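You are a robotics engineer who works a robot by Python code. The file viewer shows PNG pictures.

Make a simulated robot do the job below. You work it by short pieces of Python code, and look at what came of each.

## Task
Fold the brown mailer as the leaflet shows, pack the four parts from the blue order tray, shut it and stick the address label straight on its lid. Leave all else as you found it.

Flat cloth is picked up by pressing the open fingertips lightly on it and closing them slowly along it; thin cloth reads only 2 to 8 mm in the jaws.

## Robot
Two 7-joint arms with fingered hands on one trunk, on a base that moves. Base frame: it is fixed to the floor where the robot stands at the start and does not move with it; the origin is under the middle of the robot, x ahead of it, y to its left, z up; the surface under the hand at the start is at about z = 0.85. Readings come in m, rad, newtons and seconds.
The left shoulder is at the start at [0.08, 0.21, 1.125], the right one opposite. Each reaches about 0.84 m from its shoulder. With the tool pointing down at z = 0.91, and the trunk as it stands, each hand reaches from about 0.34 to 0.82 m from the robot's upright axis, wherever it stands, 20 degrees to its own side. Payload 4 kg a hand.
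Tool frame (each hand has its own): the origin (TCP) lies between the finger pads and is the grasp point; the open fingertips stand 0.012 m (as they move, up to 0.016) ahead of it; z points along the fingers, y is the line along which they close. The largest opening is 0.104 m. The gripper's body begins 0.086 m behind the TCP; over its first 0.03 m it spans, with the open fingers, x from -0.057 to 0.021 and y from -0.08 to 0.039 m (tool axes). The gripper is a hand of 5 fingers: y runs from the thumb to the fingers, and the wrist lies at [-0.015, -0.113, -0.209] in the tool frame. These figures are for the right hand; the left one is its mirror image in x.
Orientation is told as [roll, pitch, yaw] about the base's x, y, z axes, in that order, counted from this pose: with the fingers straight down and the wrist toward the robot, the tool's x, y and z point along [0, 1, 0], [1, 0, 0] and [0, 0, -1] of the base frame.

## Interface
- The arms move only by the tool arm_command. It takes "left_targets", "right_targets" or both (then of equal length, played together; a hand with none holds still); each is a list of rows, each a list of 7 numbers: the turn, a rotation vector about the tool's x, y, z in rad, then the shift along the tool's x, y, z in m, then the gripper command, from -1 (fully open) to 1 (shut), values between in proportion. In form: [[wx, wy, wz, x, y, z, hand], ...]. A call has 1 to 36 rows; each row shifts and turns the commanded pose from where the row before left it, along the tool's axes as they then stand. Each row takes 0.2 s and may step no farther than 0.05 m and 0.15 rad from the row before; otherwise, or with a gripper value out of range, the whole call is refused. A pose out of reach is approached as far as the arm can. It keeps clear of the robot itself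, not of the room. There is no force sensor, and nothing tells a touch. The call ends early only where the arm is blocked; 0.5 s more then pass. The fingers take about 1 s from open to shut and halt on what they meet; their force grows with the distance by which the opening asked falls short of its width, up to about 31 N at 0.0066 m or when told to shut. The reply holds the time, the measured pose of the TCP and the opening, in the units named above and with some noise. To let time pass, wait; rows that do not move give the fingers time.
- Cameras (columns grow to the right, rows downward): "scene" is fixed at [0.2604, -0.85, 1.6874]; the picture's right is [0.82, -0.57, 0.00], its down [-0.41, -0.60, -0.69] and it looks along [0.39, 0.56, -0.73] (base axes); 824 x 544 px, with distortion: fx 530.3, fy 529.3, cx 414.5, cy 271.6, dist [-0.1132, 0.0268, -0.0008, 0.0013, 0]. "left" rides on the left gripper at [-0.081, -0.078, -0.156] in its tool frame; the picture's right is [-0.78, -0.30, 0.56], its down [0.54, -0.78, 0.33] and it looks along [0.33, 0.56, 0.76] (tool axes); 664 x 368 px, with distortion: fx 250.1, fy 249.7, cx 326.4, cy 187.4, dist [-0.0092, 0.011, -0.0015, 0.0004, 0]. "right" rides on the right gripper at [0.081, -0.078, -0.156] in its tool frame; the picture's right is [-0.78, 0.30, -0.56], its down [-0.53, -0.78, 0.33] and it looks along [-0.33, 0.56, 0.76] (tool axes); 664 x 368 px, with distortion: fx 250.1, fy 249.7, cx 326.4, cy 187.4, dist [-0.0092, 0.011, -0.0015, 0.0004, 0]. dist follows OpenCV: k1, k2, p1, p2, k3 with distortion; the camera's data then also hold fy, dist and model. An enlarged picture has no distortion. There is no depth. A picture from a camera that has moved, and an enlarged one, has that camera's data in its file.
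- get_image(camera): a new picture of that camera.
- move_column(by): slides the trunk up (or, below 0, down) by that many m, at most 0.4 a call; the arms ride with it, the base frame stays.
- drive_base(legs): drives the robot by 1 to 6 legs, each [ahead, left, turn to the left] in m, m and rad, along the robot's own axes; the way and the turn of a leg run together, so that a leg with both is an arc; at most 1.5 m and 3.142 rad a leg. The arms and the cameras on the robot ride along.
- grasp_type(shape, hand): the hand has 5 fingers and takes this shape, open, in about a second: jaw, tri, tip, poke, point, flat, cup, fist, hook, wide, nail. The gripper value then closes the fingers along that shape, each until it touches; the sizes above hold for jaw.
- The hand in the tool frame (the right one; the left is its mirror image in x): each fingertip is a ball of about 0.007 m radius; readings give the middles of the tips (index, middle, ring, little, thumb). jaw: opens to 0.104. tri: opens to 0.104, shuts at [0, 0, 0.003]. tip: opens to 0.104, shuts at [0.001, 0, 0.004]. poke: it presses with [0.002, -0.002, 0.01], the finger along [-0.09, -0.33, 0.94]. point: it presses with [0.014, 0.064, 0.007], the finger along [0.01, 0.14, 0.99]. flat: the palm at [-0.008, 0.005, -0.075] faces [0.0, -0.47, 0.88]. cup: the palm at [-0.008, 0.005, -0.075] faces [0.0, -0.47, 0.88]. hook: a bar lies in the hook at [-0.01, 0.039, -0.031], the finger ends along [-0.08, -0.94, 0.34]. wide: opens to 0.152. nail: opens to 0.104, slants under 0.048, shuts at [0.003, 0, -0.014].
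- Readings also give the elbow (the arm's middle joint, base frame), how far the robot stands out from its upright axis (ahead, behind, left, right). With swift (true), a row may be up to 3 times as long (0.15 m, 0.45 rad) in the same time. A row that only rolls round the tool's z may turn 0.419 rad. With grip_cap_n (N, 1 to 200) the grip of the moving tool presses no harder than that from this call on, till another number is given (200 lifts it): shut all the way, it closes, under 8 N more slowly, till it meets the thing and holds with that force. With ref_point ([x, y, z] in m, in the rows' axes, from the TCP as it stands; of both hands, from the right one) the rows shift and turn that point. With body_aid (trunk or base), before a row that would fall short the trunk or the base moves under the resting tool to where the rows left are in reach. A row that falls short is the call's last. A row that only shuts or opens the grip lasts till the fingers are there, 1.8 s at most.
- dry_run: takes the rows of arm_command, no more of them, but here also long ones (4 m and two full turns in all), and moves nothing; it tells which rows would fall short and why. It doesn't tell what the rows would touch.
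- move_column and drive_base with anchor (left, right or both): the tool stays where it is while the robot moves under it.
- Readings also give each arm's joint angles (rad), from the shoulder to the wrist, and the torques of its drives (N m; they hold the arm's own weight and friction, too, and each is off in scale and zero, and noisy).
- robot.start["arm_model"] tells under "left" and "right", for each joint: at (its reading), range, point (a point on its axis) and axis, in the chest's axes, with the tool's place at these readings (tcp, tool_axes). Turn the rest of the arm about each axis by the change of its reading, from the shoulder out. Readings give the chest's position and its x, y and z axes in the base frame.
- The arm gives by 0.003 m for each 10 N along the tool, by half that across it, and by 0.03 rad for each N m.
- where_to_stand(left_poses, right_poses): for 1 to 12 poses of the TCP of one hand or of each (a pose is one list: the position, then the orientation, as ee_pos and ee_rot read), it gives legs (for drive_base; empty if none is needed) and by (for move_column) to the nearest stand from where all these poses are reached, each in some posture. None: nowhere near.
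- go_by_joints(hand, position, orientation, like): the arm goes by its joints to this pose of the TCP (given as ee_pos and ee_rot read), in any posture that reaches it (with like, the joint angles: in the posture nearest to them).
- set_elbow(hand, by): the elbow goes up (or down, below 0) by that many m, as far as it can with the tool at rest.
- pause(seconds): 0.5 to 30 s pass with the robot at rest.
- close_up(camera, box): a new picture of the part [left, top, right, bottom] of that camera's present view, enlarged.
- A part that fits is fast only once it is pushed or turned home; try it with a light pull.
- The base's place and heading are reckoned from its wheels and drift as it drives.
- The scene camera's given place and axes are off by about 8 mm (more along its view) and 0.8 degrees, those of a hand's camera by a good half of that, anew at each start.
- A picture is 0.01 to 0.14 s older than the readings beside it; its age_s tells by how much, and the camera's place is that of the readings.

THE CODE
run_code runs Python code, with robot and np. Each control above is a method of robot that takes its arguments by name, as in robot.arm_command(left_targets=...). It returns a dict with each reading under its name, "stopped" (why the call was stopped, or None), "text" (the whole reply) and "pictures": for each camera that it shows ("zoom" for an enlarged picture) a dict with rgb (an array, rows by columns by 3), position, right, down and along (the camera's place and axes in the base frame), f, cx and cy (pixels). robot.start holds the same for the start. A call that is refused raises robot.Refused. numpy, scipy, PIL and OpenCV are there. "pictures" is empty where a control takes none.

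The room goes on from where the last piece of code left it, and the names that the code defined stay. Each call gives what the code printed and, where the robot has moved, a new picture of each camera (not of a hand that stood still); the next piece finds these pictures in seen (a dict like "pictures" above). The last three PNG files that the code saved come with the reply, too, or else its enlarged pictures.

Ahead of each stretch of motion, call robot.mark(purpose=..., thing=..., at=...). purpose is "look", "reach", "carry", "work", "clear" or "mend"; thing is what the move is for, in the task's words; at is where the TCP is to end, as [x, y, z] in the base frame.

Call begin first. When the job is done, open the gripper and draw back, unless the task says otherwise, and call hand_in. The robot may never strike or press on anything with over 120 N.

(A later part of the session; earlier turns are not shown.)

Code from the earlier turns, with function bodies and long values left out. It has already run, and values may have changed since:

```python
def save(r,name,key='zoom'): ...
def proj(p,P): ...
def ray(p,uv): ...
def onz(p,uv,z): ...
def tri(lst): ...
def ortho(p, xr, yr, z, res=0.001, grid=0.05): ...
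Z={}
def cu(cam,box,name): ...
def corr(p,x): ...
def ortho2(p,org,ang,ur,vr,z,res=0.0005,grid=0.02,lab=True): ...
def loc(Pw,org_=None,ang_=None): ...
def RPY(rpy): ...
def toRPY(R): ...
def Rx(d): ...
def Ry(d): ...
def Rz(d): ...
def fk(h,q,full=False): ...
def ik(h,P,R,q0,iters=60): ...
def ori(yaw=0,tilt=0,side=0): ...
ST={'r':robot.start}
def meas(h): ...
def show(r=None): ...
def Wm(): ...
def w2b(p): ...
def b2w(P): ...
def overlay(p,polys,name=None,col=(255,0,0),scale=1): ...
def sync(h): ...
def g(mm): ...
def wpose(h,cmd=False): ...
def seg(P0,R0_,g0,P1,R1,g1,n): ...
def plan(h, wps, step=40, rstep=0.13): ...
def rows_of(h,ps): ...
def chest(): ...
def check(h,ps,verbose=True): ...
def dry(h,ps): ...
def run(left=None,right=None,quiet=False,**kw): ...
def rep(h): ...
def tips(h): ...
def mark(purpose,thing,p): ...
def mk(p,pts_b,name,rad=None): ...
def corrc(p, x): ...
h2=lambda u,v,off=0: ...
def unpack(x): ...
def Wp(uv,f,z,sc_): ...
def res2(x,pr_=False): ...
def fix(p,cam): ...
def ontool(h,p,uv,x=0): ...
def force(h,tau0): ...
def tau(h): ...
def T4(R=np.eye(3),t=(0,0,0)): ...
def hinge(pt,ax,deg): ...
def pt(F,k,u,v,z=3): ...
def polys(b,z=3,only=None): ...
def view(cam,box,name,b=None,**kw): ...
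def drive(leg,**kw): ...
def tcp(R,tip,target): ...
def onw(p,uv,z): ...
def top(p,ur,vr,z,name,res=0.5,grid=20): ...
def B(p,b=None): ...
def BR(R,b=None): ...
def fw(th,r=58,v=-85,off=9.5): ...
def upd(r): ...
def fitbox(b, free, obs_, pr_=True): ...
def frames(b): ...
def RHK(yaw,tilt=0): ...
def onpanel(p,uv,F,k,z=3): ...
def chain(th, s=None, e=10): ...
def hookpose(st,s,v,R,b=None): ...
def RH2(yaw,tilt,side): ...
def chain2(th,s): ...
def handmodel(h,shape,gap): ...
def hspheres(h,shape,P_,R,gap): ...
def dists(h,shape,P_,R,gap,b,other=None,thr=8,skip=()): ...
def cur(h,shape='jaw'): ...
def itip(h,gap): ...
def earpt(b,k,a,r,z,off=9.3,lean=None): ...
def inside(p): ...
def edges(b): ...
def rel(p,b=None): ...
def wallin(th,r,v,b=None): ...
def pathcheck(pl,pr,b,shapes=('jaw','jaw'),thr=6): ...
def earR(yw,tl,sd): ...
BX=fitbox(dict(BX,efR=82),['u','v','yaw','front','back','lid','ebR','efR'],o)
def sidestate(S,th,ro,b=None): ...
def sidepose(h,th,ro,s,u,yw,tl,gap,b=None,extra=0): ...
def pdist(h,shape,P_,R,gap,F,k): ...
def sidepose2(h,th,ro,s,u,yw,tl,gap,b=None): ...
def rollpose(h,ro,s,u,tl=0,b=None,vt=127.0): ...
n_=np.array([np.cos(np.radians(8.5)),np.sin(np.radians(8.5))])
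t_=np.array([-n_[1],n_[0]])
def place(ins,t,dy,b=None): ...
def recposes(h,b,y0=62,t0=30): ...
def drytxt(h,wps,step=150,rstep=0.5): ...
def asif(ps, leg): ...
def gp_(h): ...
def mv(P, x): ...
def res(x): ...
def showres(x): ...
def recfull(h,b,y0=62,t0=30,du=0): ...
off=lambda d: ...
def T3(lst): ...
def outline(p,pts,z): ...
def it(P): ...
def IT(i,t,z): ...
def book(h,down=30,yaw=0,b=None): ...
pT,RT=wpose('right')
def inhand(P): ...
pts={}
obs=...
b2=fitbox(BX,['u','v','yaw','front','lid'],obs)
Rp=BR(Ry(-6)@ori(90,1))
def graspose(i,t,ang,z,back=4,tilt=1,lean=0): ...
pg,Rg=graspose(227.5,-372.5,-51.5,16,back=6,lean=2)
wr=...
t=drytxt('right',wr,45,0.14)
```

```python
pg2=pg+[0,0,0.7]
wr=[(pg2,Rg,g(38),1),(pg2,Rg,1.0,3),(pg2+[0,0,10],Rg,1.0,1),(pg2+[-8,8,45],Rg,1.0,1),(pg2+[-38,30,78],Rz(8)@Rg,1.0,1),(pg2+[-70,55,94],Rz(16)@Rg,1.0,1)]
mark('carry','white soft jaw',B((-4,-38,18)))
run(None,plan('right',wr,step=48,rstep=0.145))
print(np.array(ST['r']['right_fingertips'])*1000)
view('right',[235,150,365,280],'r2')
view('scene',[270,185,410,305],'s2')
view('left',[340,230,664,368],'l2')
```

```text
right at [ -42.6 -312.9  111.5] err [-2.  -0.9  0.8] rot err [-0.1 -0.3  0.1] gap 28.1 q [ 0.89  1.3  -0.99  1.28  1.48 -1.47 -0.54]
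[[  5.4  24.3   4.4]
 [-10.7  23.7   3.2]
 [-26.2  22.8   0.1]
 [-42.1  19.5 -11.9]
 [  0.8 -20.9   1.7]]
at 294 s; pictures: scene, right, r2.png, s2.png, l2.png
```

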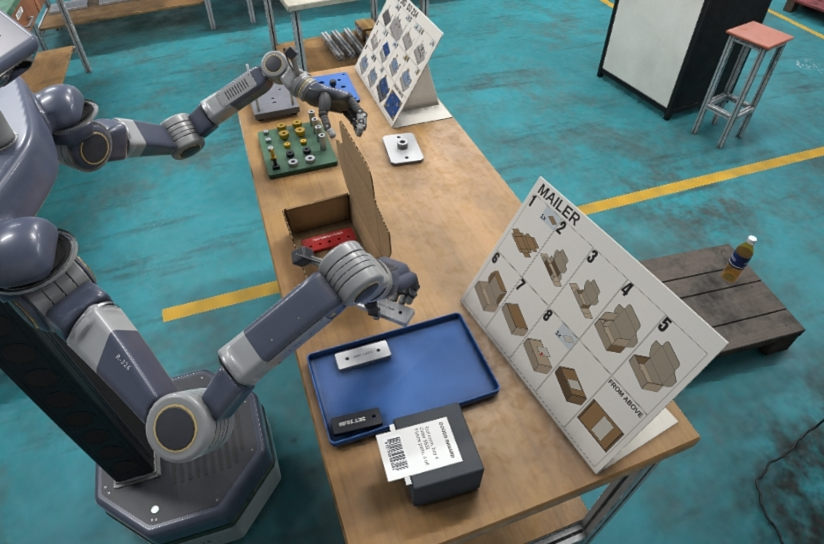

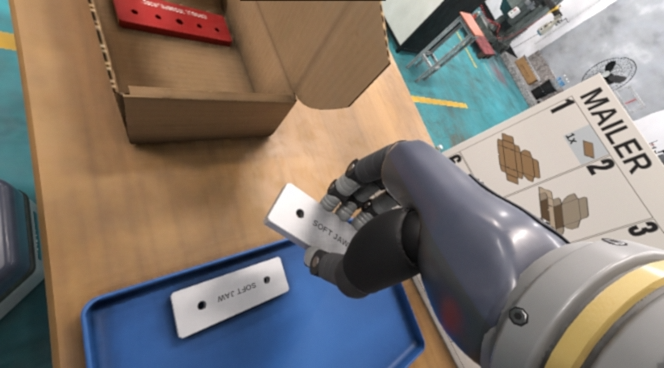

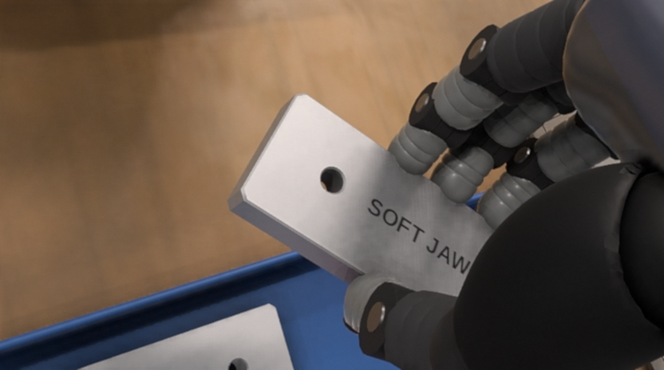

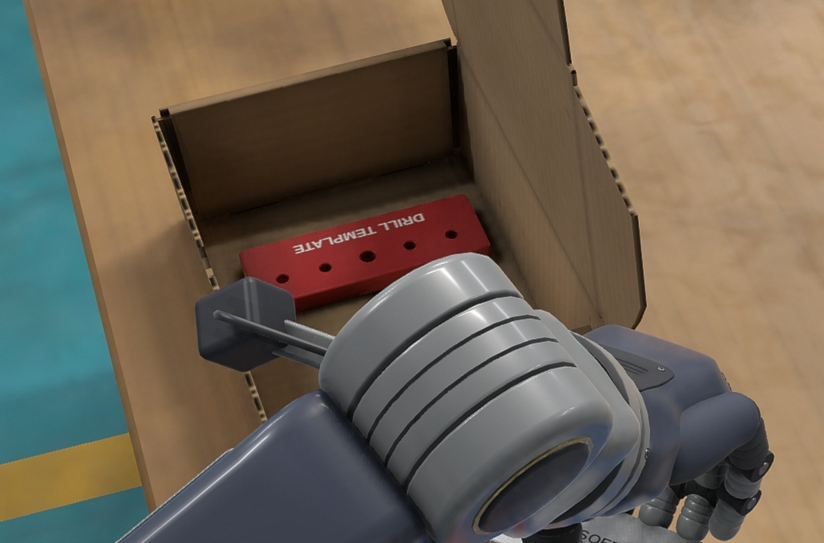

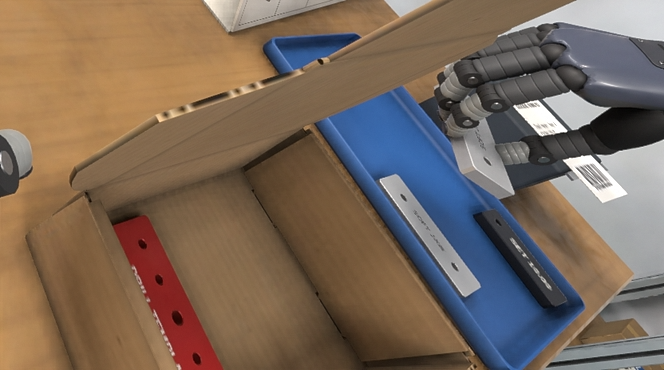

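```python
view('right',[90,0,400,160],'r3')
pT,RT=wpose('right')
for nm,v in (('FL',[(Z['r2'],(301,91)),(Z['l2'],(469,170))]),('FR',[(Z['r2'],(239,196)),(Z['l2'],(514,193))]),('h1',[(Z['r2'],(332,179)),(Z['l2'],(487,161))])):
    P,e=T3(v); print(nm,inhand(P),round(e,1))
```

```text
FL [40.7 20.6  7.8] 1.1
FR [ 41.8 -15.1   3.7] 1.0
h1 [22.5  1.5  3.4] 0.3
at 294 s; pictures: r3.png
```

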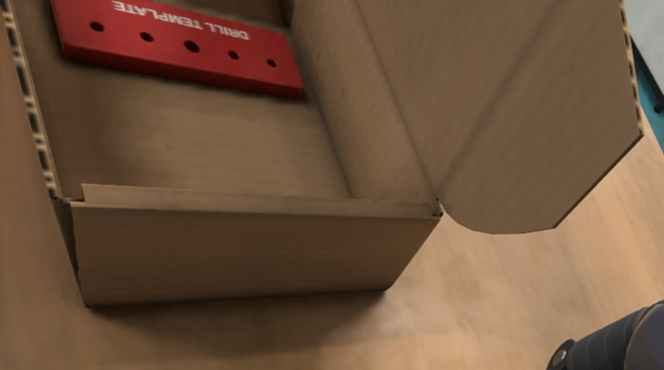

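```python
obs=[(Z['r3'],(71,202),'sR',(-75.3,-187.8,0)),(Z['r3'],(84,306),'sR',(-75,-116.5,0)),(Z['r3'],(441,216),'sR',(75.3,-187.8,0)),(Z['r3'],(386,290),'sR',(75,-116.5,0)),
(Z['s2'],(160,111),'sL',(-75.3,187.8,0)),(Z['s2'],(450,38),'sL',(75.3,187.8,0)),(Z['s2'],(153,119),'front',(-145.3,112.5,1.5)),(Z['r3'],(643,135),'wR',(261,-166.7,1.5)),(Z['r3'],(555,228),'wR',(212,-166.7,1.5)),(Z['s2'],(635,214),'wR',(261,-166.7,1.5)),(Z['s2'],(572,68),'tuck',(290,-100.5,1.5))]
b2=fitbox(BX,['u','v','yaw','front','lid','wR'],obs)
BX.update({k:b2[k] for k in ('u','v','yaw','front','lid')})
for a,b_ in (((283,279),(97,27)),((367,256),(191,46)),((451,234),(272,63))):
    P,e=T3([(Z['s2'],a),(Z['r3'],b_)]); print(np.round(rel(P),1),round(e,1))
Rp=BR(Ry(-1)@ori(90,3))
wr=[(B((0,-170,112)),BR(Ry(-3)@ori(70,2)),1.0),(B((-8,-80,108)),BR(Ry(-3)@ori(86,3)),1.0),(B((-8,-46,96)),BR(Ry(-2)@ori(90,3)),1.0,1),(B((-7,-38,68)),Rp,1.0,1),(B((-7,-38,38)),Rp,1.0,1),(B((-7,-38,25)),Rp,1.0,1),(B((-7,-38,19.5)),Rp,1.0,1),(B((-7,-38,19.5)),Rp,1.0,1)]
print(np.round(rel(pT)))
for p,R,gg,*_ in wr: print(np.round(rel(p)),dists('right','jaw',p,R,45,BX,thr=25))
```

```text
{'u': -113.7, 'v': -59.7, 'yaw': 10.3, 'front': 85.8, 'lid': 6.7, 'wR': -1.1} res [ 0.8  1.3  1.9  1.6  0.8  3.3  1.   4.9  9.1 11.1  5. ]
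[-35.5  80.2 -24.1] 0.0
[ 6.9 58.8 -4.5] 1.1
[49.5 47.4  5.6] 1.5
[  25. -262.  112.]
[  -0. -170.  112.] {'wR': ('little', 18)}
[ -8. -80. 108.] {'sR': ('thumb_tip', 22), 'rR': ('thumb_tip', 23), 'iR': ('thumb_tip', 23)}
[ -8. -46.  96.] {}
[ -7. -38.  68.] {'rR': ('thumb', 25), 'iR': ('thumb', 25)}
[ -7. -38.  38.] {'base': ('thumb_tip', 23), 'efR': ('thumb', 22), 'sR': ('thumb', 21), 'rR': ('thumb', 15), 'iR': ('thumb', 15)}
[ -7. -38.  25.] {'base': ('thumb_tip', 10), 'efR': ('thumb', 18), 'ebR': ('thumb', 22), 'sR': ('thumb', 17), 'rR': ('thumb', 11), 'iR': ('thumb', 11), 'bench': ('thumb_tip', 13)}
[ -7. -38.  20.] {'base': ('thumb_tip', 4), 'efR': ('thumb', 16), 'ebR': ('thumb', 21), 'sR': ('thumb', 15), 'rR': ('thumb', 9), 'iR': ('thumb', 9), 'bench': ('thumb_tip', 7)}
[ -7. -38.  20.] {'base': ('thumb_tip', 4), 'efR': ('thumb', 16), 'ebR': ('thumb', 21), 'sR': ('thumb', 15), 'rR': ('thumb', 9), 'iR': ('thumb', 9), 'bench': ('thumb_tip', 7)}
at 294 s; pictures: none, as the robot has not moved
```

```python
mark('carry','white soft jaw',wr[-1][0])
run(None,plan('right',wr,step=42))
view('right',[200,100,440,340],'r2')
view('left',[340,230,664,368],'l2')
print([np.round(rel(onw(Z['s2'],q,13.5)),1) for q in ((283,279),(367,256),(451,234),(240,249),(466,194))])
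```

```text
right at [-115.1  -98.8   19.3] err [-1.3 -0.5 -0.2] rot err [ 0.  -0.1  0.1] gap 28.0 q [ 0.47  1.16 -1.12  1.22  1.59 -1.41 -1.01]
[array([-40.1,  40.1,  13.5]), array([ 3.4, 41. , 13.5]), array([47.5, 41.1, 13.5]), array([-55.1,  69.4,  13.5]), array([63.5, 67.5, 13.5])]
at 297 s; pictures: scene, right, r2.png, l2.png
```

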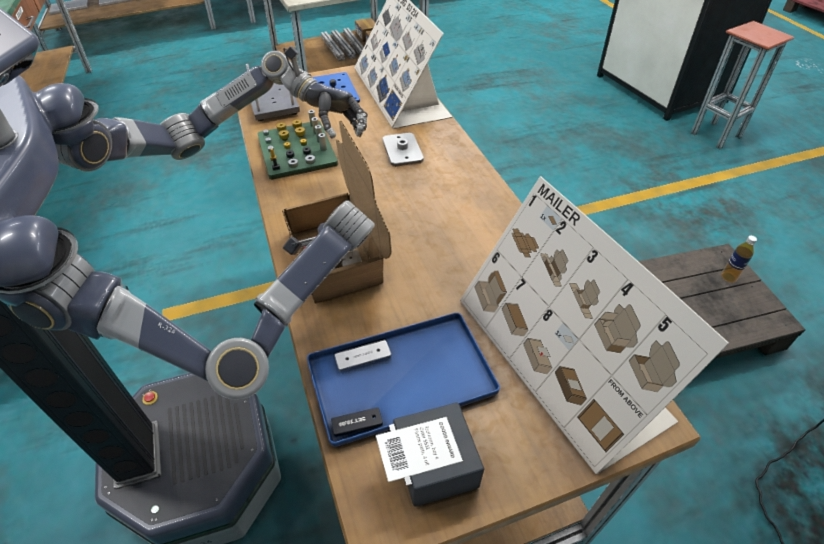

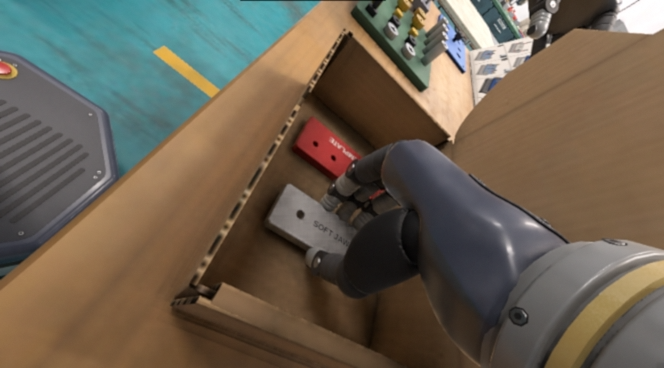

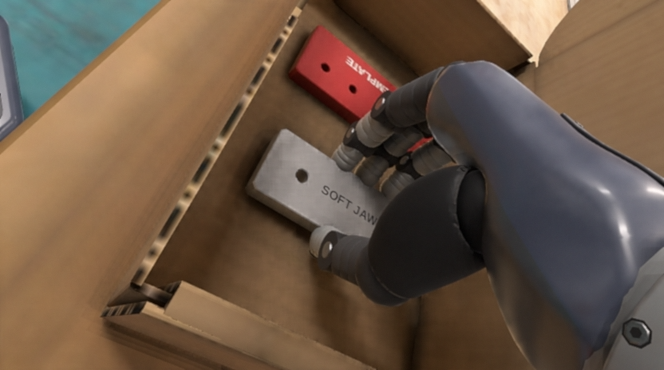

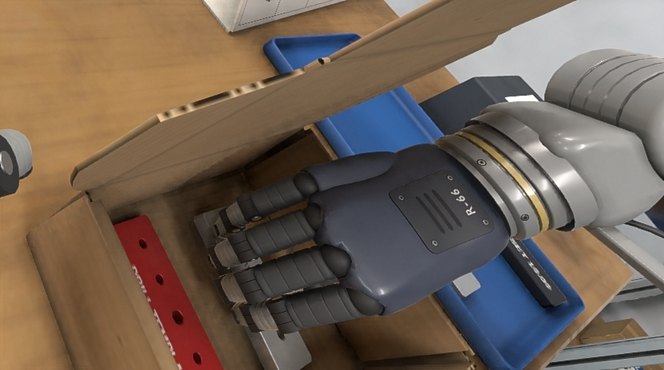

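```python
w1=[(B((-7,-38,17.5)),Rp,1.0,1),(B((-7,-37,18)),Rp,g(46),2),(B((-8,-35,45)),Rp,g(46),1),(B((-9,-38,85)),BR(Ry(-2)@ori(90,2)),g(48),1),(B((-12,-70,106)),BR(Ry(-3)@ori(88,1)),g(50),1)]
pg,Rg=graspose(112.5,-338,8.0,26.5,back=6,tilt=0,lean=2)
w2=[(B((-14,-160,106)),BR(Ry(-2)@ori(88,1)),g(50)),(pg+np.r_[t_*22,62],Rg,g(50)),(pg+[0,0,25],Rg,g(50),1),(pg+[0,0,6],Rg,g(50),1),(pg,Rg,g(50),1),(pg+np.r_[t_*-7,-0.5],Rg,g(50),1),(pg+np.r_[t_*-15,-0.5],Rg,g(50),1)]
for p,R,gg,*_ in w1+w2[:2]: print(np.round(rel(p)),dists('right','jaw',p,R,50,BX,thr=15))
mark('clear','white soft jaw',w1[-1][0])
pr=plan('right',w1+w2,step=45); n1=len(plan('right',w1,step=45))
run(None,pr[:n1],quiet=True)
mark('reach','second white soft jaw',pg)
run(None,pr[n1:])
print([it(t) for t in tips('right')])
view('right',[200,100,440,340],'r2')
view('left',[540,240,664,350],'l2')
```

```text
[ -7. -38.  18.] {'base': ('thumb_tip', 2), 'efR': ('thumb', 15), 'sR': ('thumb', 14), 'rR': ('thumb', 8), 'iR': ('thumb', 8), 'bench': ('thumb_tip', 5)}
[ -7. -37.  18.] {'base': ('thumb_tip', 3), 'rR': ('thumb', 9), 'iR': ('thumb', 9), 'bench': ('thumb_tip', 6)}
[ -8. -35.  45.] {}
[ -9. -38.  85.] {}
[-12. -70. 106.] {}
[ -14. -160.  106.] {}
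[ -31. -273.   88.] {}
right at [ -91.4 -370.5   26.8] err [-2.  -0.2  0.8] rot err [ 0.2 -0.4 -0.1] gap 49.9 q [ 0.89  1.24 -1.06  0.97  1.67 -1.78 -1.48]
[(99.1, -320.6, 23.0), (116.2, -319.8, 22.6), (133.0, -320.9, 25.1), (146.7, -318.6, 37.8), (104.1, -384.8, 24.0)]
at 302 s; pictures: scene, right, r2.png, l2.png
```

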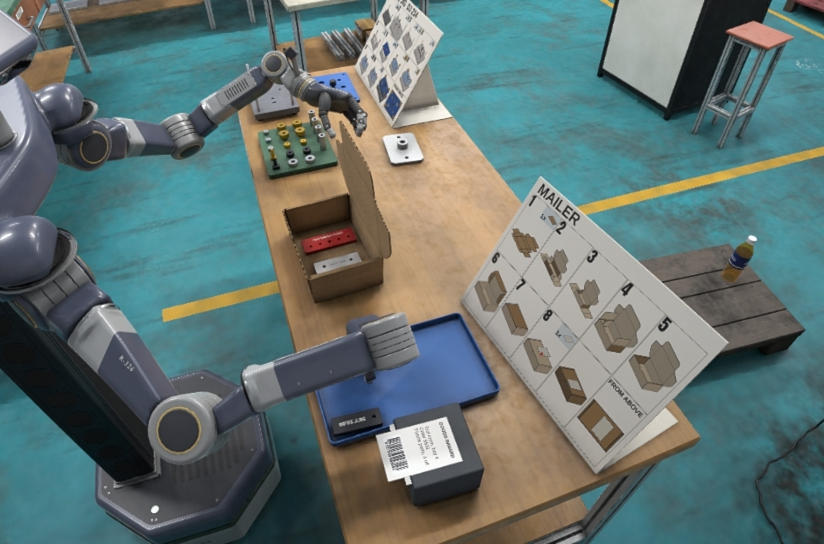

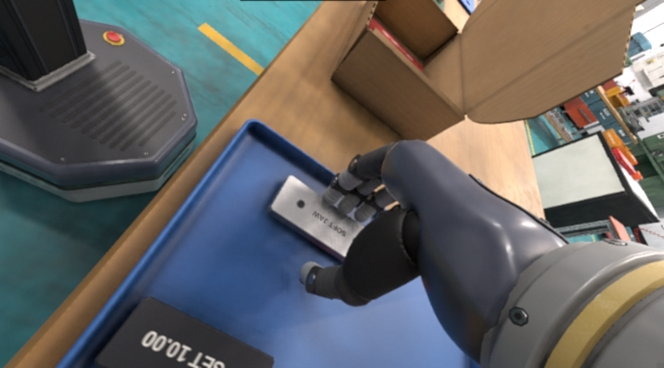

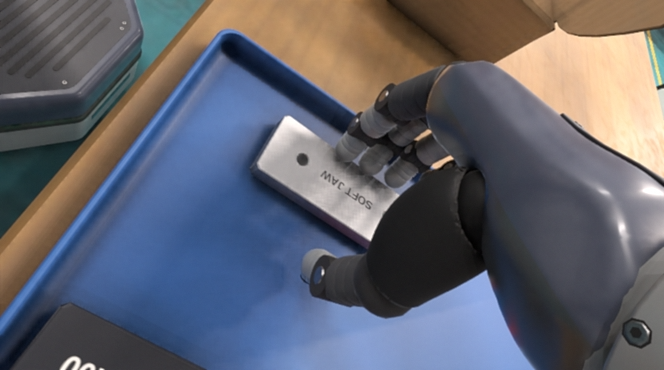

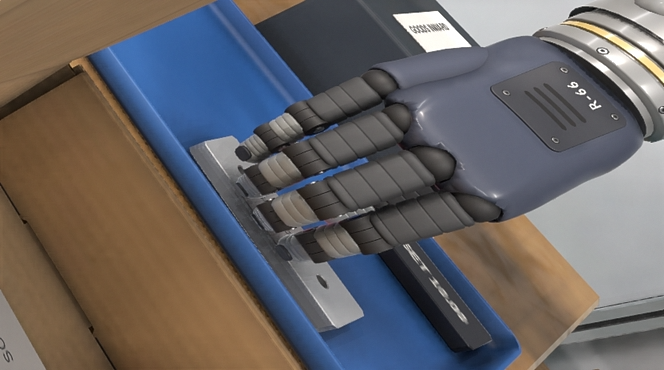

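```python
P,e=T3([(Z['r2'],(302,159)),(Z['l2'],(322,282))]); print(it(P),e)
print([it(onw(Z['r2'],q,17))[:2] for q in [(287,114),(255,166),(368,236)]])
print([it(onw(Z['l2'],q,17))[:2] for q in [(204,141),(337,330),(364,315),(232,135)]])
print('rim',[it(onw(Z['r2'],q,20))[:2] for q in [(260,52),(330,100)]])
```

```text
(82.1, -339.3, 16.0) 0.6630119692329657
[(64.9, -321.5), (62.4, -356.6), (133.2, -358.7)]
[(162.7, -324.5), (62.5, -318.4), (61.4, -352.7), (160.8, -357.6)]
rim [(36.3, -299.5), (82.8, -299.2)]
at 302 s; pictures: none, as the robot has not moved
```

```python
pg,Rg=graspose(112.5,-343,7.0,16.3,back=5,tilt=1,lean=2)
wr=[(pg+np.r_[t_*-3,13],Rg,g(49),1),(pg+[0,0,9],Rg,g(49),1),(pg,Rg,g(49),1),(pg+np.r_[t_*1.5,0],Rg,g(40),1)]
mark('reach','second white soft jaw',pg)
run(None,plan('right',wr))
print([it(t) for t in tips('right')])
pm=wpose('right')[0]
if pm[2]<19.5:
    pg2=pg+np.r_[t_*2.5,0.3]
    wr=[(pg2,Rg,1.0,3),(pg2+[0,0,10],Rg,1.0,1),(pg2+np.r_[t_*3,48],Rg,1.0,1),(pg2+np.r_[t_*25,82],Rg,1.0,1),(pg2+np.r_[t_*60,96],Rg,1.0,1)]
    mark('carry','second white soft jaw',B((-2,44,29)))
    run(None,plan('right',wr,step=48))
    print(np.array(ST['r']['right_fingertips'])*1000)
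view('right',[235,150,365,280],'r2')
view('left',[520,230,664,350],'l2')
```

```text
right at [ -90.2 -359.3   17.4] err [ 0.  -0.7  1.1] rot err [-0.1 -0.   0.1] gap 36.9 q [ 0.88  1.21 -1.06  0.99  1.66 -1.76 -1.45]
[(102.2, -316.9, 13.9), (119.0, -315.9, 14.6), (136.6, -317.8, 16.5), (150.1, -316.0, 28.4), (105.3, -362.4, 15.2)]
right at [-100.5 -299.   113.9] err [-1.3 -0.7  1.3] rot err [-0.4 -0.   0.1] gap 27.9 q [ 0.8   1.34 -0.98  1.13  1.75 -1.81 -1.16]
[[  6.5  24.3   2.8]
 [-11.7  24.    3.5]
 [-27.   23.7  -0.5]
 [-41.6  20.6 -12.8]
 [  2.3 -21.4   2.1]]
at 305 s; pictures: scene, right, r2.png, l2.png
```

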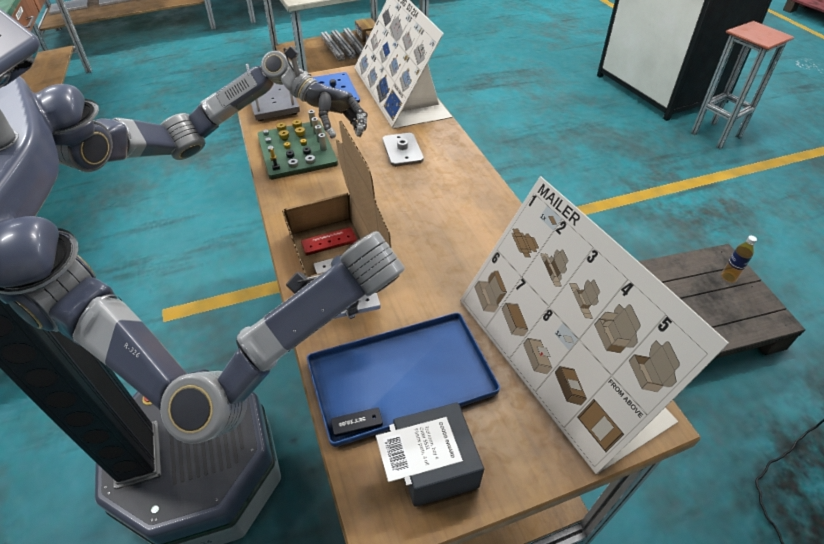

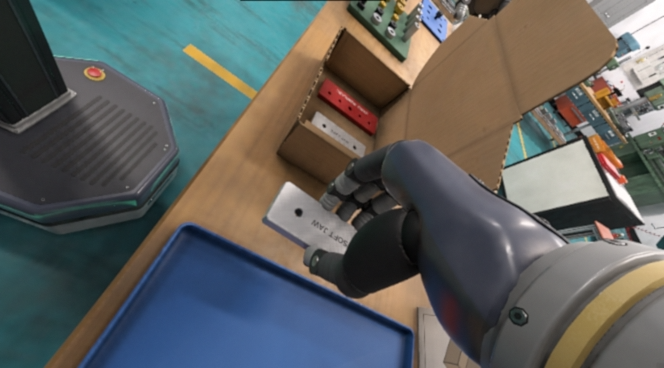

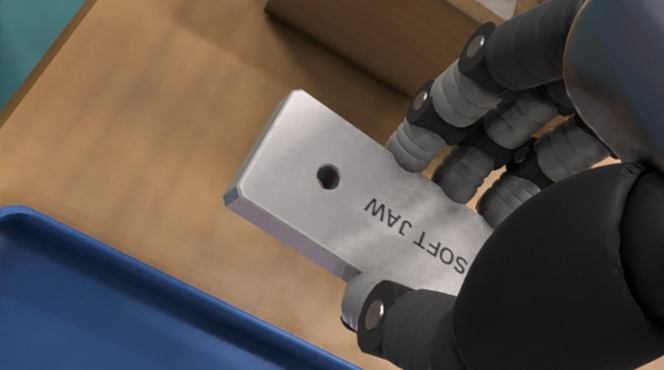

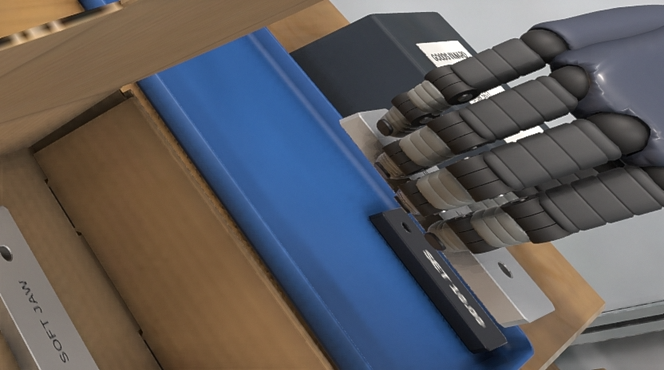

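```python
pT,RT=wpose('right')
for nm,v in (('FL',[(Z['r2'],(299,87)),(Z['l2'],(529,323))]),('FR',[(Z['r2'],(234,192)),(Z['l2'],(557,309))]),('h1',[(Z['r2'],(328,176)),(Z['l2'],(505,270))])):
    P,e=T3(v); print(nm,inhand(P),round(e,1))
Rp=BR(Ry(0)@ori(90,2))
w1=[(B((-6,-140,112)),BR(Ry(-2)@ori(88,2)),1.0),(B((-4,0,110)),BR(Ry(-2)@ori(90,2)),1.0),(B((-2,34,98)),BR(Ry(-1)@ori(90,2)),1.0,1),(B((-2,44,72)),Rp,1.0,1),(B((-2,44,44)),Rp,1.0,1),(B((-2,44,32)),Rp,1.0,1),(B((-2,44,28)),Rp,1.0,1),(B((-2,44,28)),Rp,1.0,1)]
for p,R,gg,*_ in w1: print(np.round(rel(p)),dists('right','jaw',p,R,45,BX,thr=18))
mark('carry','second white soft jaw',w1[-1][0])
run(None,plan('right',w1,step=42))
view('right',[200,100,440,340],'r2')
```

```text
FL [42.9 19.9  3.5] 1.0
FR [ 45.1 -15.5   3. ] 0.6
h1 [24.7  1.4  2.7] 0.3
[  -6. -140.  112.] {}
[ -4.   0. 110.] {}
[-2. 34. 98.] {'tuck': ('wrist', 15)}
[-2. 44. 72.] {'tuck': ('wrist', 8)}
[-2. 44. 44.] {'lid': ('wrist', 18), 'tuck': ('wrist', 9), 'rL': ('middle', 12), 'iL': ('middle', 12)}
[-2. 44. 32.] {'base': ('thumb_tip', 17), 'lid': ('wrist', 13), 'tuck': ('wrist', 9), 'ebL': ('middle', 15), 'sL': ('middle', 16), 'rL': ('middle', 9), 'iL': ('middle', 9)}
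[-2. 44. 28.] {'base': ('thumb_tip', 13), 'lid': ('wrist', 12), 'tuck': ('wrist', 9), 'ebL': ('middle', 14), 'sL': ('middle', 16), 'rL': ('middle', 9), 'iL': ('middle', 9), 'bench': ('thumb_tip', 16)}
[-2. 44. 28.] {'base': ('thumb_tip', 13), 'lid': ('wrist', 12), 'tuck': ('wrist', 9), 'ebL': ('middle', 14), 'sL': ('middle', 16), 'rL': ('middle', 9), 'iL': ('middle', 9), 'bench': ('thumb_tip', 16)}
right at [-123.7  -16.2   28.5] err [-0.2  0.6  0.5] rot err [ 0.  -0.2 -0.1] gap 27.5 q [ 0.26  1.22 -1.13  1.12  1.57 -1.34 -0.88]
at 309 s; pictures: scene, right, r2.png
```

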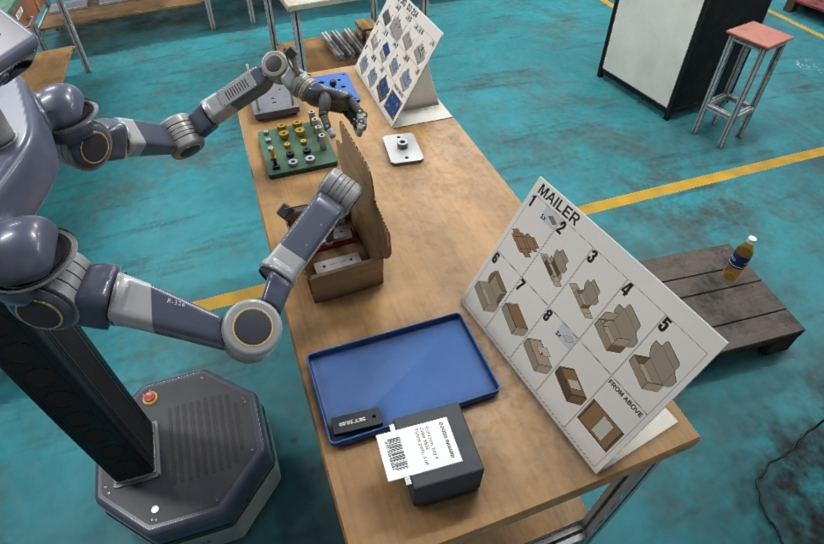

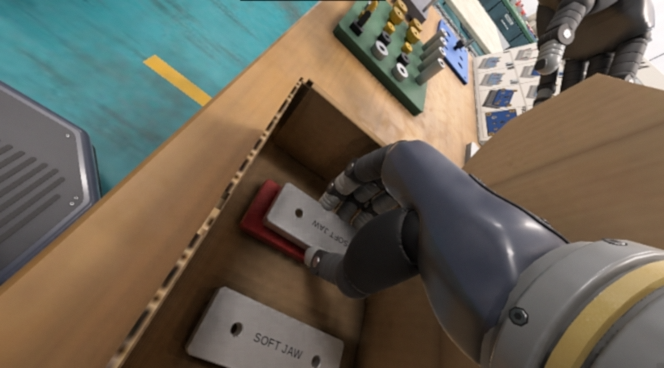

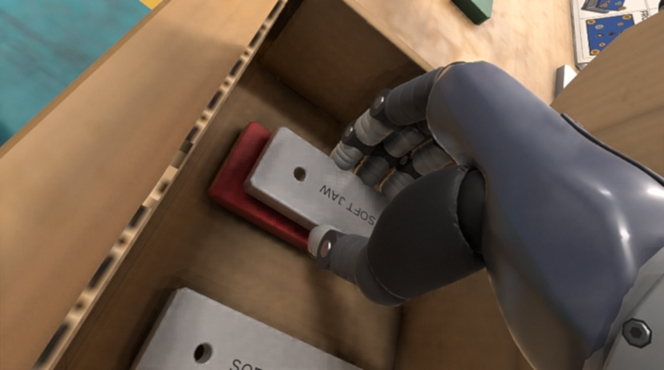

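```python
def envd(h,p,R,gap,shape='jaw'):
    n,P,r=hspheres(h,shape,p,R,gap) if False else (None,None,None)
    n,q,r=handmodel(h,shape,gap); Pw=p+q@R.T
    I=Pw[:,:2]@n_+249.7; T=Pw[:,:2]@t_; Zz=Pw[:,2]; out={}
    for nm,(lo,hi) in {'disp':((110,-622,0),(230,-494,73)),'label':((80,-598,70),(200,-512,74))}.items():
        X=np.c_[I,T,Zz]; d=np.linalg.norm(np.maximum(0,np.maximum(np.array(lo)-X,X-np.array(hi))),axis=1)-r
        k=d.argmin(); out[nm]=(n[k],round(d[k]))
    return out
w1=[(B((-2,44,28)),Rp,g(46),2),(B((-5,42,50)),BR(Ry(-1)@ori(90,2)),g(46),1),(B((-9,30,88)),BR(Ry(-3)@ori(90,2)),g(48),1),(B((-12,-5,108)),BR(Ry(-3)@ori(88,1)),g(52),1)]
pg,Rg=graspose(66,-434.5,3.5,22.5,back=3,tilt=1,lean=3)
nl=np.r_[-np.sin(np.radians(3.5)),np.cos(np.radians(3.5)),0]
w2=[(B((-22,-160,108)),BR(Ry(-2)@ori(86,1)),g(56)),(pg+np.r_[t_*35,66],Rg,g(56)),(pg+np.r_[t_*6,28],Rg,g(56),1),(pg+[0,0,7],Rg,g(56),1),(pg,Rg,g(56),1),(pg+nl*7,Rg,g(56),1),(pg+nl*15,Rg,g(56),1)]
for p,R,gg,*_ in w2[1:]: print(it(p),envd('right',p,R,56))
t=drytxt('right',w1+w2,45,0.14); print(t)
if 'every' in t:
    mark('clear','second white soft jaw',w1[-1][0])
    pr=plan('right',w1+w2,step=45); n1=len(plan('right',w1,step=45))
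    run(None,pr[:n1],quiet=True)
    mark('reach','black setting block',pg)
    run(None,pr[n1:])
    print([it(t) for t in tips('right')])
    view('right',[200,130,440,368],'r2')
    view('left',[540,240,664,368],'l2')
```

```text
(63.0, -399.2, 88.5) {'disp': ('thumb', 70), 'label': ('thumb', 71)}
(63.0, -428.2, 50.5) {'disp': ('thumb', 45), 'label': ('thumb', 34)}
(63.0, -434.2, 29.5) {'disp': ('thumb', 38), 'label': ('thumb', 24)}
(63.0, -434.2, 22.5) {'disp': ('thumb', 36), 'label': ('thumb', 22)}
(63.6, -427.3, 22.5) {'disp': ('thumb', 38), 'label': ('thumb', 28)}
(64.3, -419.3, 22.5) {'disp': ('thumb', 41), 'label': ('thumb', 35)}
right dry: every row is in reach
right at [-121.4 -443.5   24.7] err [-0.1 -1.4  2.2] rot err [-0.2 -0.1 -0.2] gap 57.5 q [ 1.09  1.27 -1.17  0.98  1.76 -1.8  -1.54]
[(61.1, -385.3, 21.8), (77.6, -386.8, 21.3), (94.7, -389.1, 23.6), (109.7, -387.8, 35.0), (60.7, -459.0, 21.4)]
at 314 s; pictures: scene, right, r2.png, l2.png
```

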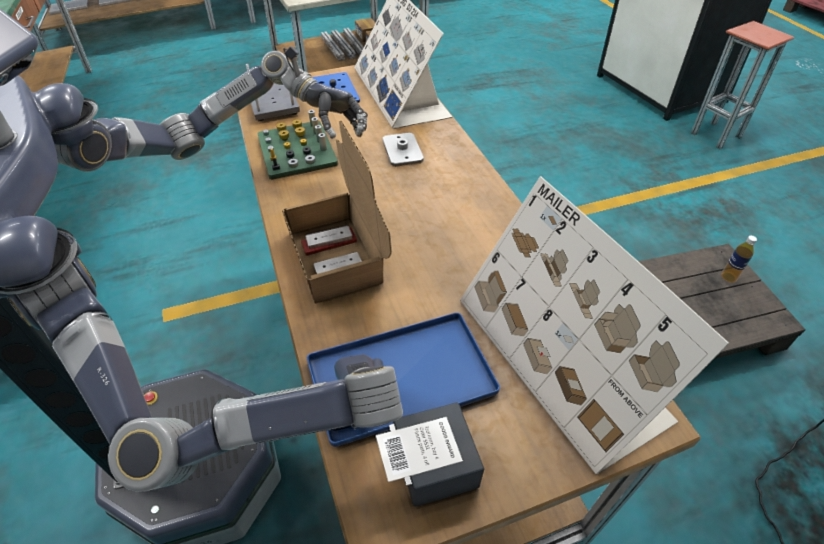

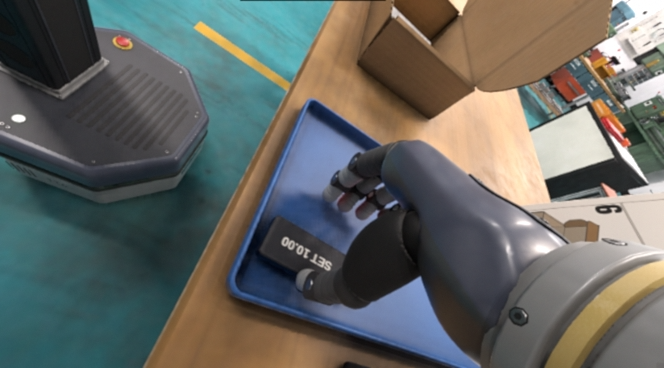

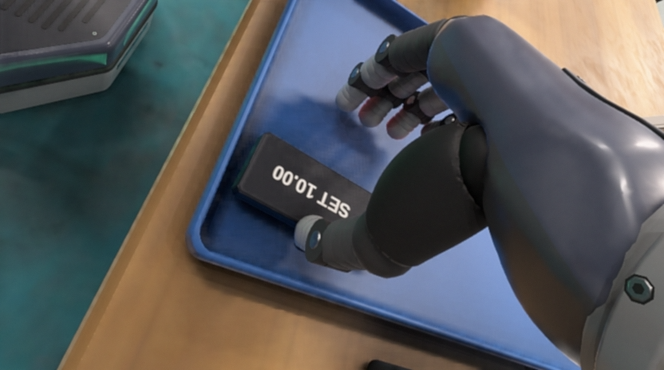

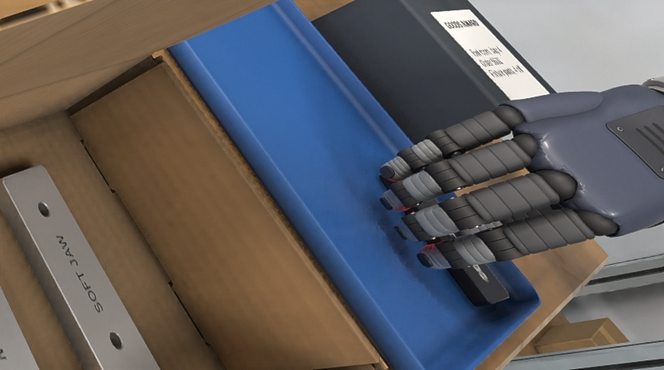

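```python
print('blk',[it(onw(Z['r2'],q,13.5))[:2] for q in [(268,132),(237,188),(368,193),(296,219)]])
print('rim',[it(onw(Z['r2'],q,19))[:2] for q in [(240,262),(400,313),(225,175)]])
print([it(onw(Z['l2'],q,13.5))[:2] for q in [(492,305),(511,297)]])
```

```text
blk [(26.5, -422.7), (22.4, -452.8), (88.5, -429.9), (53.2, -455.9)]
rim [(33.1, -480.6), (115.1, -479.7), (14.3, -451.1)]
[(20.9, -432.0), (17.7, -463.0)]
at 314 s; pictures: none, as the robot has not moved
```

```python
pg,Rg=graspose(66,-438,2.0,16.0,back=3,tilt=1,lean=3)
wr=[(pg+np.r_[t_*5,11],Rg,g(48),1),(pg+[0,0,8],Rg,g(43),1),(pg,Rg,g(43),1),(pg+np.r_[t_*-2,0],Rg,g(36),1)]
mark('reach','black setting block',pg)
run(None,plan('right',wr))
print([it(t) for t in tips('right')])
pm=wpose('right')[0]
if pm[2]<19.0:
    pg2=pg+np.r_[t_*-3,0.3]
    wr=[(pg2,Rg,1.0,3),(pg2+[0,0,10],Rg,1.0,1),(pg2+np.r_[t_*8,48],Rg,1.0,1),(pg2+np.r_[t_*35+n_*5,80],Rg,1.0,1),(pg2+np.r_[t_*75+n_*12,94],Rg,1.0,1)]
    mark('carry','black setting block',B((-2,-38,29)))
    run(None,plan('right',wr,step=48))
    print(np.array(ST['r']['right_fingertips'])*1000)
view('right',[235,150,365,280],'r2')
view('left',[380,230,664,368],'l2')
```

```text
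right at [-120.1 -463.7   16.2] err [-0.4 -1.3  0.2] rot err [-0.   0.   0.2] gap 32.6 q [ 1.1   1.29 -1.19  0.92  1.78 -1.79 -1.59]
[(59.6, -417.0, 13.3), (76.1, -419.2, 13.5), (93.0, -423.1, 13.9), (107.1, -424.0, 26.3), (58.6, -461.3, 13.3)]
right at [-117.7 -389.2  111.7] err [ 1.  -1.8  1.4] rot err [-0.   0.   0.1] gap 24.9 q [ 1.03  1.39 -1.09  1.12  1.87 -1.82 -1.25]
[[  4.4  20.7   4.4]
 [-11.3  21.5   3.1]
 [-28.2  19.    0. ]
 [-42.1  18.9 -11. ]
 [  0.4 -19.7   2.2]]
at 318 s; pictures: scene, right, r2.png, l2.png
```

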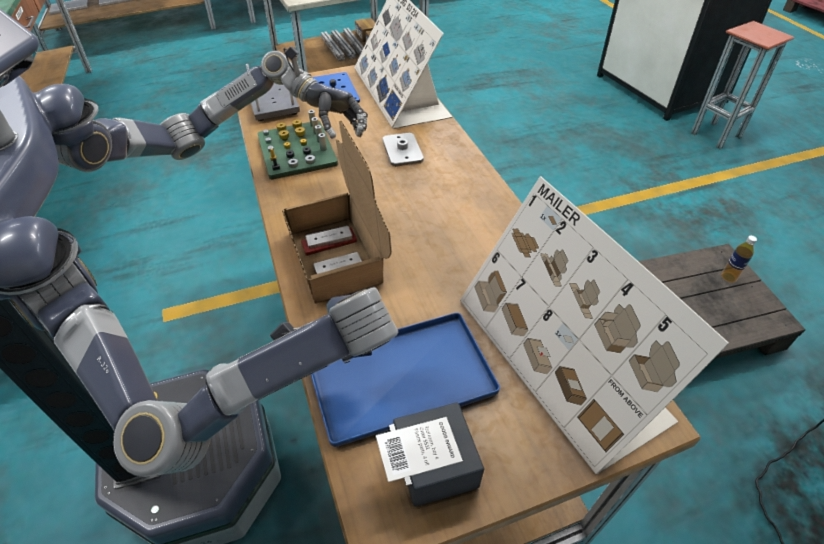

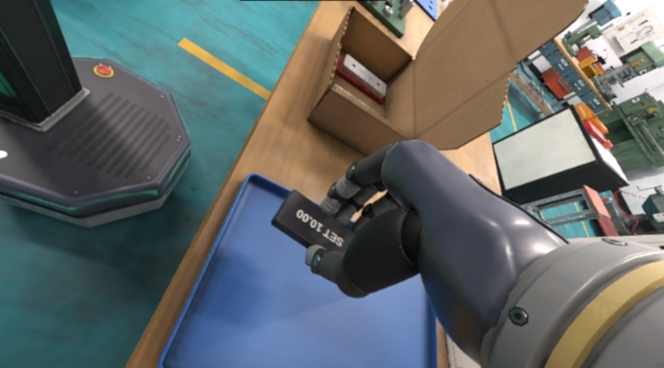

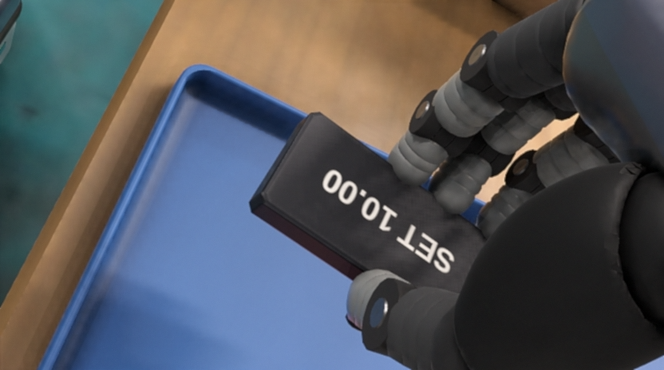

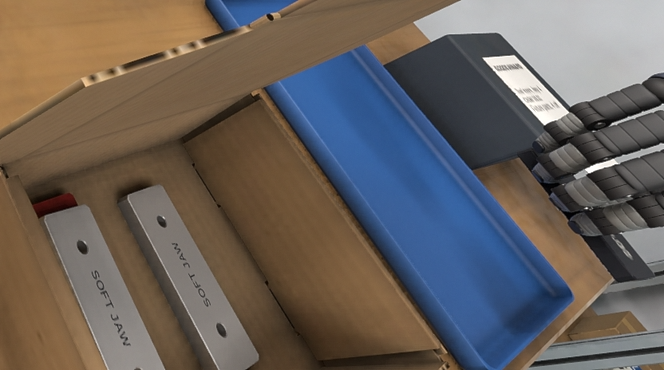

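```python
view('scene',[270,185,410,305],'s2')
pT,RT=wpose('right')
for nm,v in (('FL',[(Z['r2'],(315,110)),(Z['l2'],(634,281))]),('FR',[(Z['r2'],(258,197)),(Z['l2'],(657,275))])):
    P,e=T3(v); print(nm,inhand(P),round(e,1))
print([np.round(rel(onw(Z['l2'],q,15)),1) for q in ((161,221),(222,330))],[np.round(rel(onw(Z['l2'],q,25)),1) for q in ((82,247),)])
Rp=BR(Ry(3)@ori(90,1))
w1=[(B((-16,-170,112)),BR(Ry(0)@ori(88,1)),1.0),(B((-12,-80,108)),BR(Ry(1)@ori(89,1)),1.0),(B((-8,-46,96)),BR(Ry(2)@ori(90,1)),1.0,1),(B((-5,-38,68)),Rp,1.0,1),(B((-4,-38,42)),Rp,1.0,1),(B((-4,-38,32)),Rp,1.0,1),(B((-4,-38,28.3)),Rp,1.0,1),(B((-4,-38,28.3)),Rp,1.0,1)]
for p,R,gg,*_ in w1: print(np.round(rel(p)),dists('right','jaw',p,R,42,BX,thr=18))
```

```text
FL [38.1 18.8  5. ] 1.8
FR [ 40.7 -12.2   2.5] 0.5
[array([ 27.3, -37.9,  15. ]), array([-33.3, -38.4,  15. ])] [array([30.7, 42.4, 25. ])]
[ -16. -170.  112.] {}
[-12. -80. 108.] {}
[ -8. -46.  96.] {}
[ -5. -38.  68.] {'lid': ('flange', 15), 'tuck': ('flange', 16), 'wR': ('flange', 16)}
[ -4. -38.  42.] {'lid': ('flange', 15), 'wR': ('flange', 15)}
[ -4. -38.  32.] {'base': ('middle_tip', 18), 'lid': ('flange', 15), 'wR': ('flange', 15), 'rR': ('thumb', 16), 'iR': ('thumb', 16)}
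[ -4. -38.  28.] {'base': ('middle_tip', 14), 'lid': ('flange', 15), 'wR': ('wrist', 14), 'rR': ('thumb', 15), 'iR': ('thumb', 15), 'bench': ('middle_tip', 17)}
[ -4. -38.  28.] {'base': ('middle_tip', 14), 'lid': ('flange', 15), 'wR': ('wrist', 14), 'rR': ('thumb', 15), 'iR': ('thumb', 15), 'bench': ('middle_tip', 17)}
at 318 s; pictures: s2.png
```

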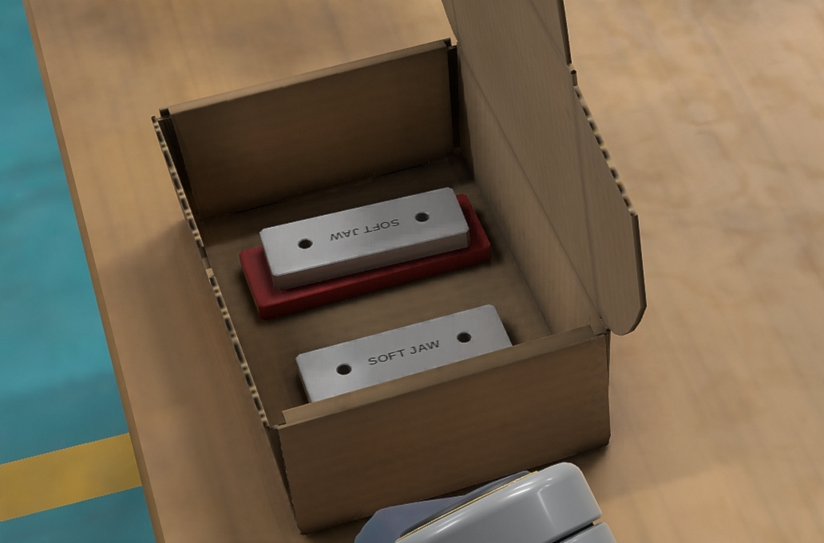

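```python
w1=[(p+off((0,-1.5,0)),)+tuple(x) for p,*x in w1]
mark('carry','black setting block',w1[-1][0])
run(None,plan('right',w1,step=42))
view('right',[200,100,440,340],'r2')
view('left',[380,230,664,368],'l2')
for u,ln in ((6,0),(10,0),(10,-2),(14,-3),(12,0)):
    print(u,ln,dists('right','jaw',B((u,3,37)),BR(Ry(ln)@ori(88,0)),67,BX,thr=18))
```

```text
right at [-111.2  -99.2   29.5] err [-0.7  0.1  1.2] rot err [-0.   0.1 -0.1] gap 25.2 q [ 0.45  1.29 -1.24  1.13  1.75 -1.4  -0.99]
6 0 {'lid': ('wrist', 13), 'tuck': ('wrist', 6), 'wR': ('wrist', 16)}
10 0 {'back': ('little', 16), 'lid': ('wrist', 9), 'tuck': ('wrist', 2), 'wR': ('wrist', 13)}
10 -2 {'back': ('little_tip', 17), 'lid': ('little', 13), 'tuck': ('wrist', 9)}
14 -3 {'back': ('little_tip', 13), 'lid': ('little', 10), 'tuck': ('wrist', 9)}
12 0 {'back': ('little', 14), 'lid': ('wrist', 8), 'tuck': ('wrist', 0), 'wR': ('wrist', 11)}
at 322 s; pictures: scene, right, r2.png, l2.png
```

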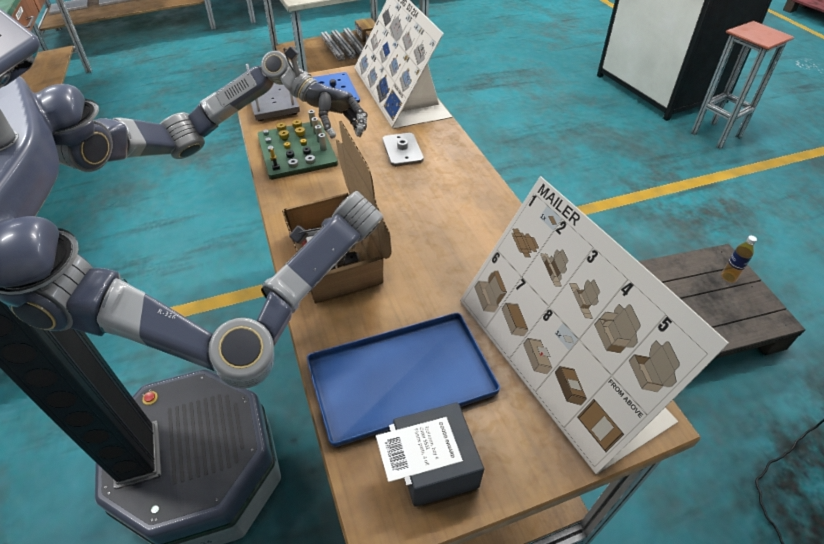

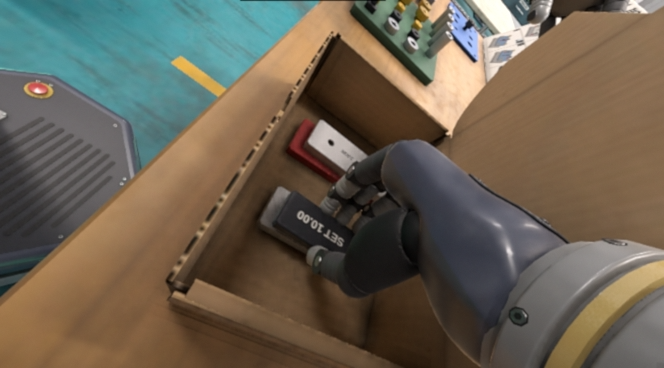

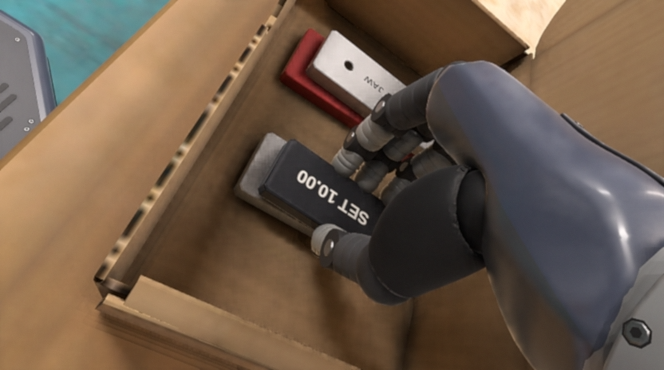

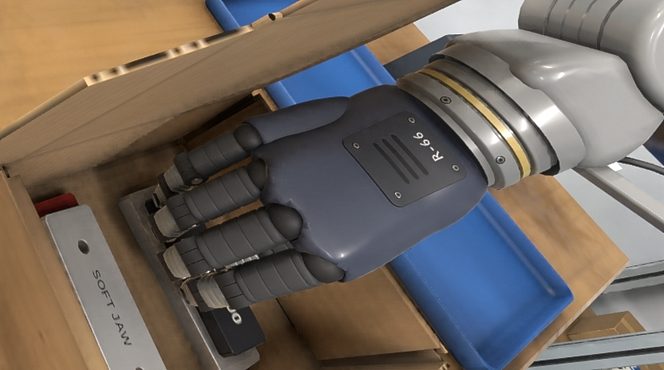

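```python
def wingpose(h,be,r,gap,a=85,down=20,yaw=0,b=None,off_=8.0):
    b=dict(b or BX); S='L' if h=='left' else 'R'; s=1 if h=='left' else -1
    b['w'+S]=be; F=frames(b)
    c=pt(F,'w'+S,146+a,s*(105+r),-off_); R=book(h,down,yaw,b)
    return c-R@np.array([0,-(gap/2+7.5),2.5]),R,gap,b
WS=[(-8,52,50),(10,52,50),(30,52,50),(52,52,50),(75,52,51),(95,52,51),(113,52,50),(129,51,43),(143,50,31)]
Ph=B((9,3,37)); Rh=BR(ori(88,0))
for be,r,gp in WS:
    p,R,gp,bb=wingpose('left',be,r,gp); bb['wL']=max(be,0)
    print(be,np.round(rel(p)),dists('left','jaw',p,R,gp,bb,other=(('jaw',Ph,Rh,67) if False else None),thr=14), dists('right','jaw',Ph,Rh,67,bb,thr=20).get('wL'))
print(cur('left')[:1],len(cur('left')))
view('left',[340,150,664,330],'l2',BX)
```

```text
-8 [127. 158. 159.] {'wL': ('thumb', 2)} None
10 [111. 160. 159.] {'wL': ('thumb', -2)} None
30 [ 92. 157. 158.] {'wL': ('thumb_tip', 0)} None
52 [ 75. 146. 157.] {'wL': ('thumb_tip', 0)} None
75 [ 62. 129. 157.] {'wL': ('thumb_tip', 0)} None
95 [ 58. 111. 157.] {'lid': ('index_tip', 3), 'wL': ('thumb_tip', 0)} None
113 [ 58.  94. 157.] {'lid': ('middle_tip', 3), 'wL': ('thumb_tip', 0)} None
129 [ 61.  81. 157.] {'lid': ('middle_tip', 2), 'wL': ('thumb_tip', 0)} None
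143 [ 63.  71. 157.] {'lid': ('middle_tip', -2), 'wL': ('thumb_tip', 0)} None
('left',) 5
at 322 s; pictures: l2.png
```

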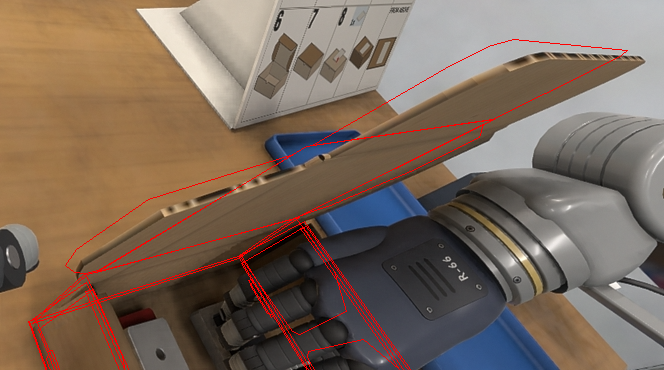

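```python
view('left',[340,150,664,330],'l2')
view('left',[345,230,475,330],'l3')
view('scene',[320,110,410,280],'s2')
```

```text
at 322 s; pictures: l2.png, l3.png, s2.png
```

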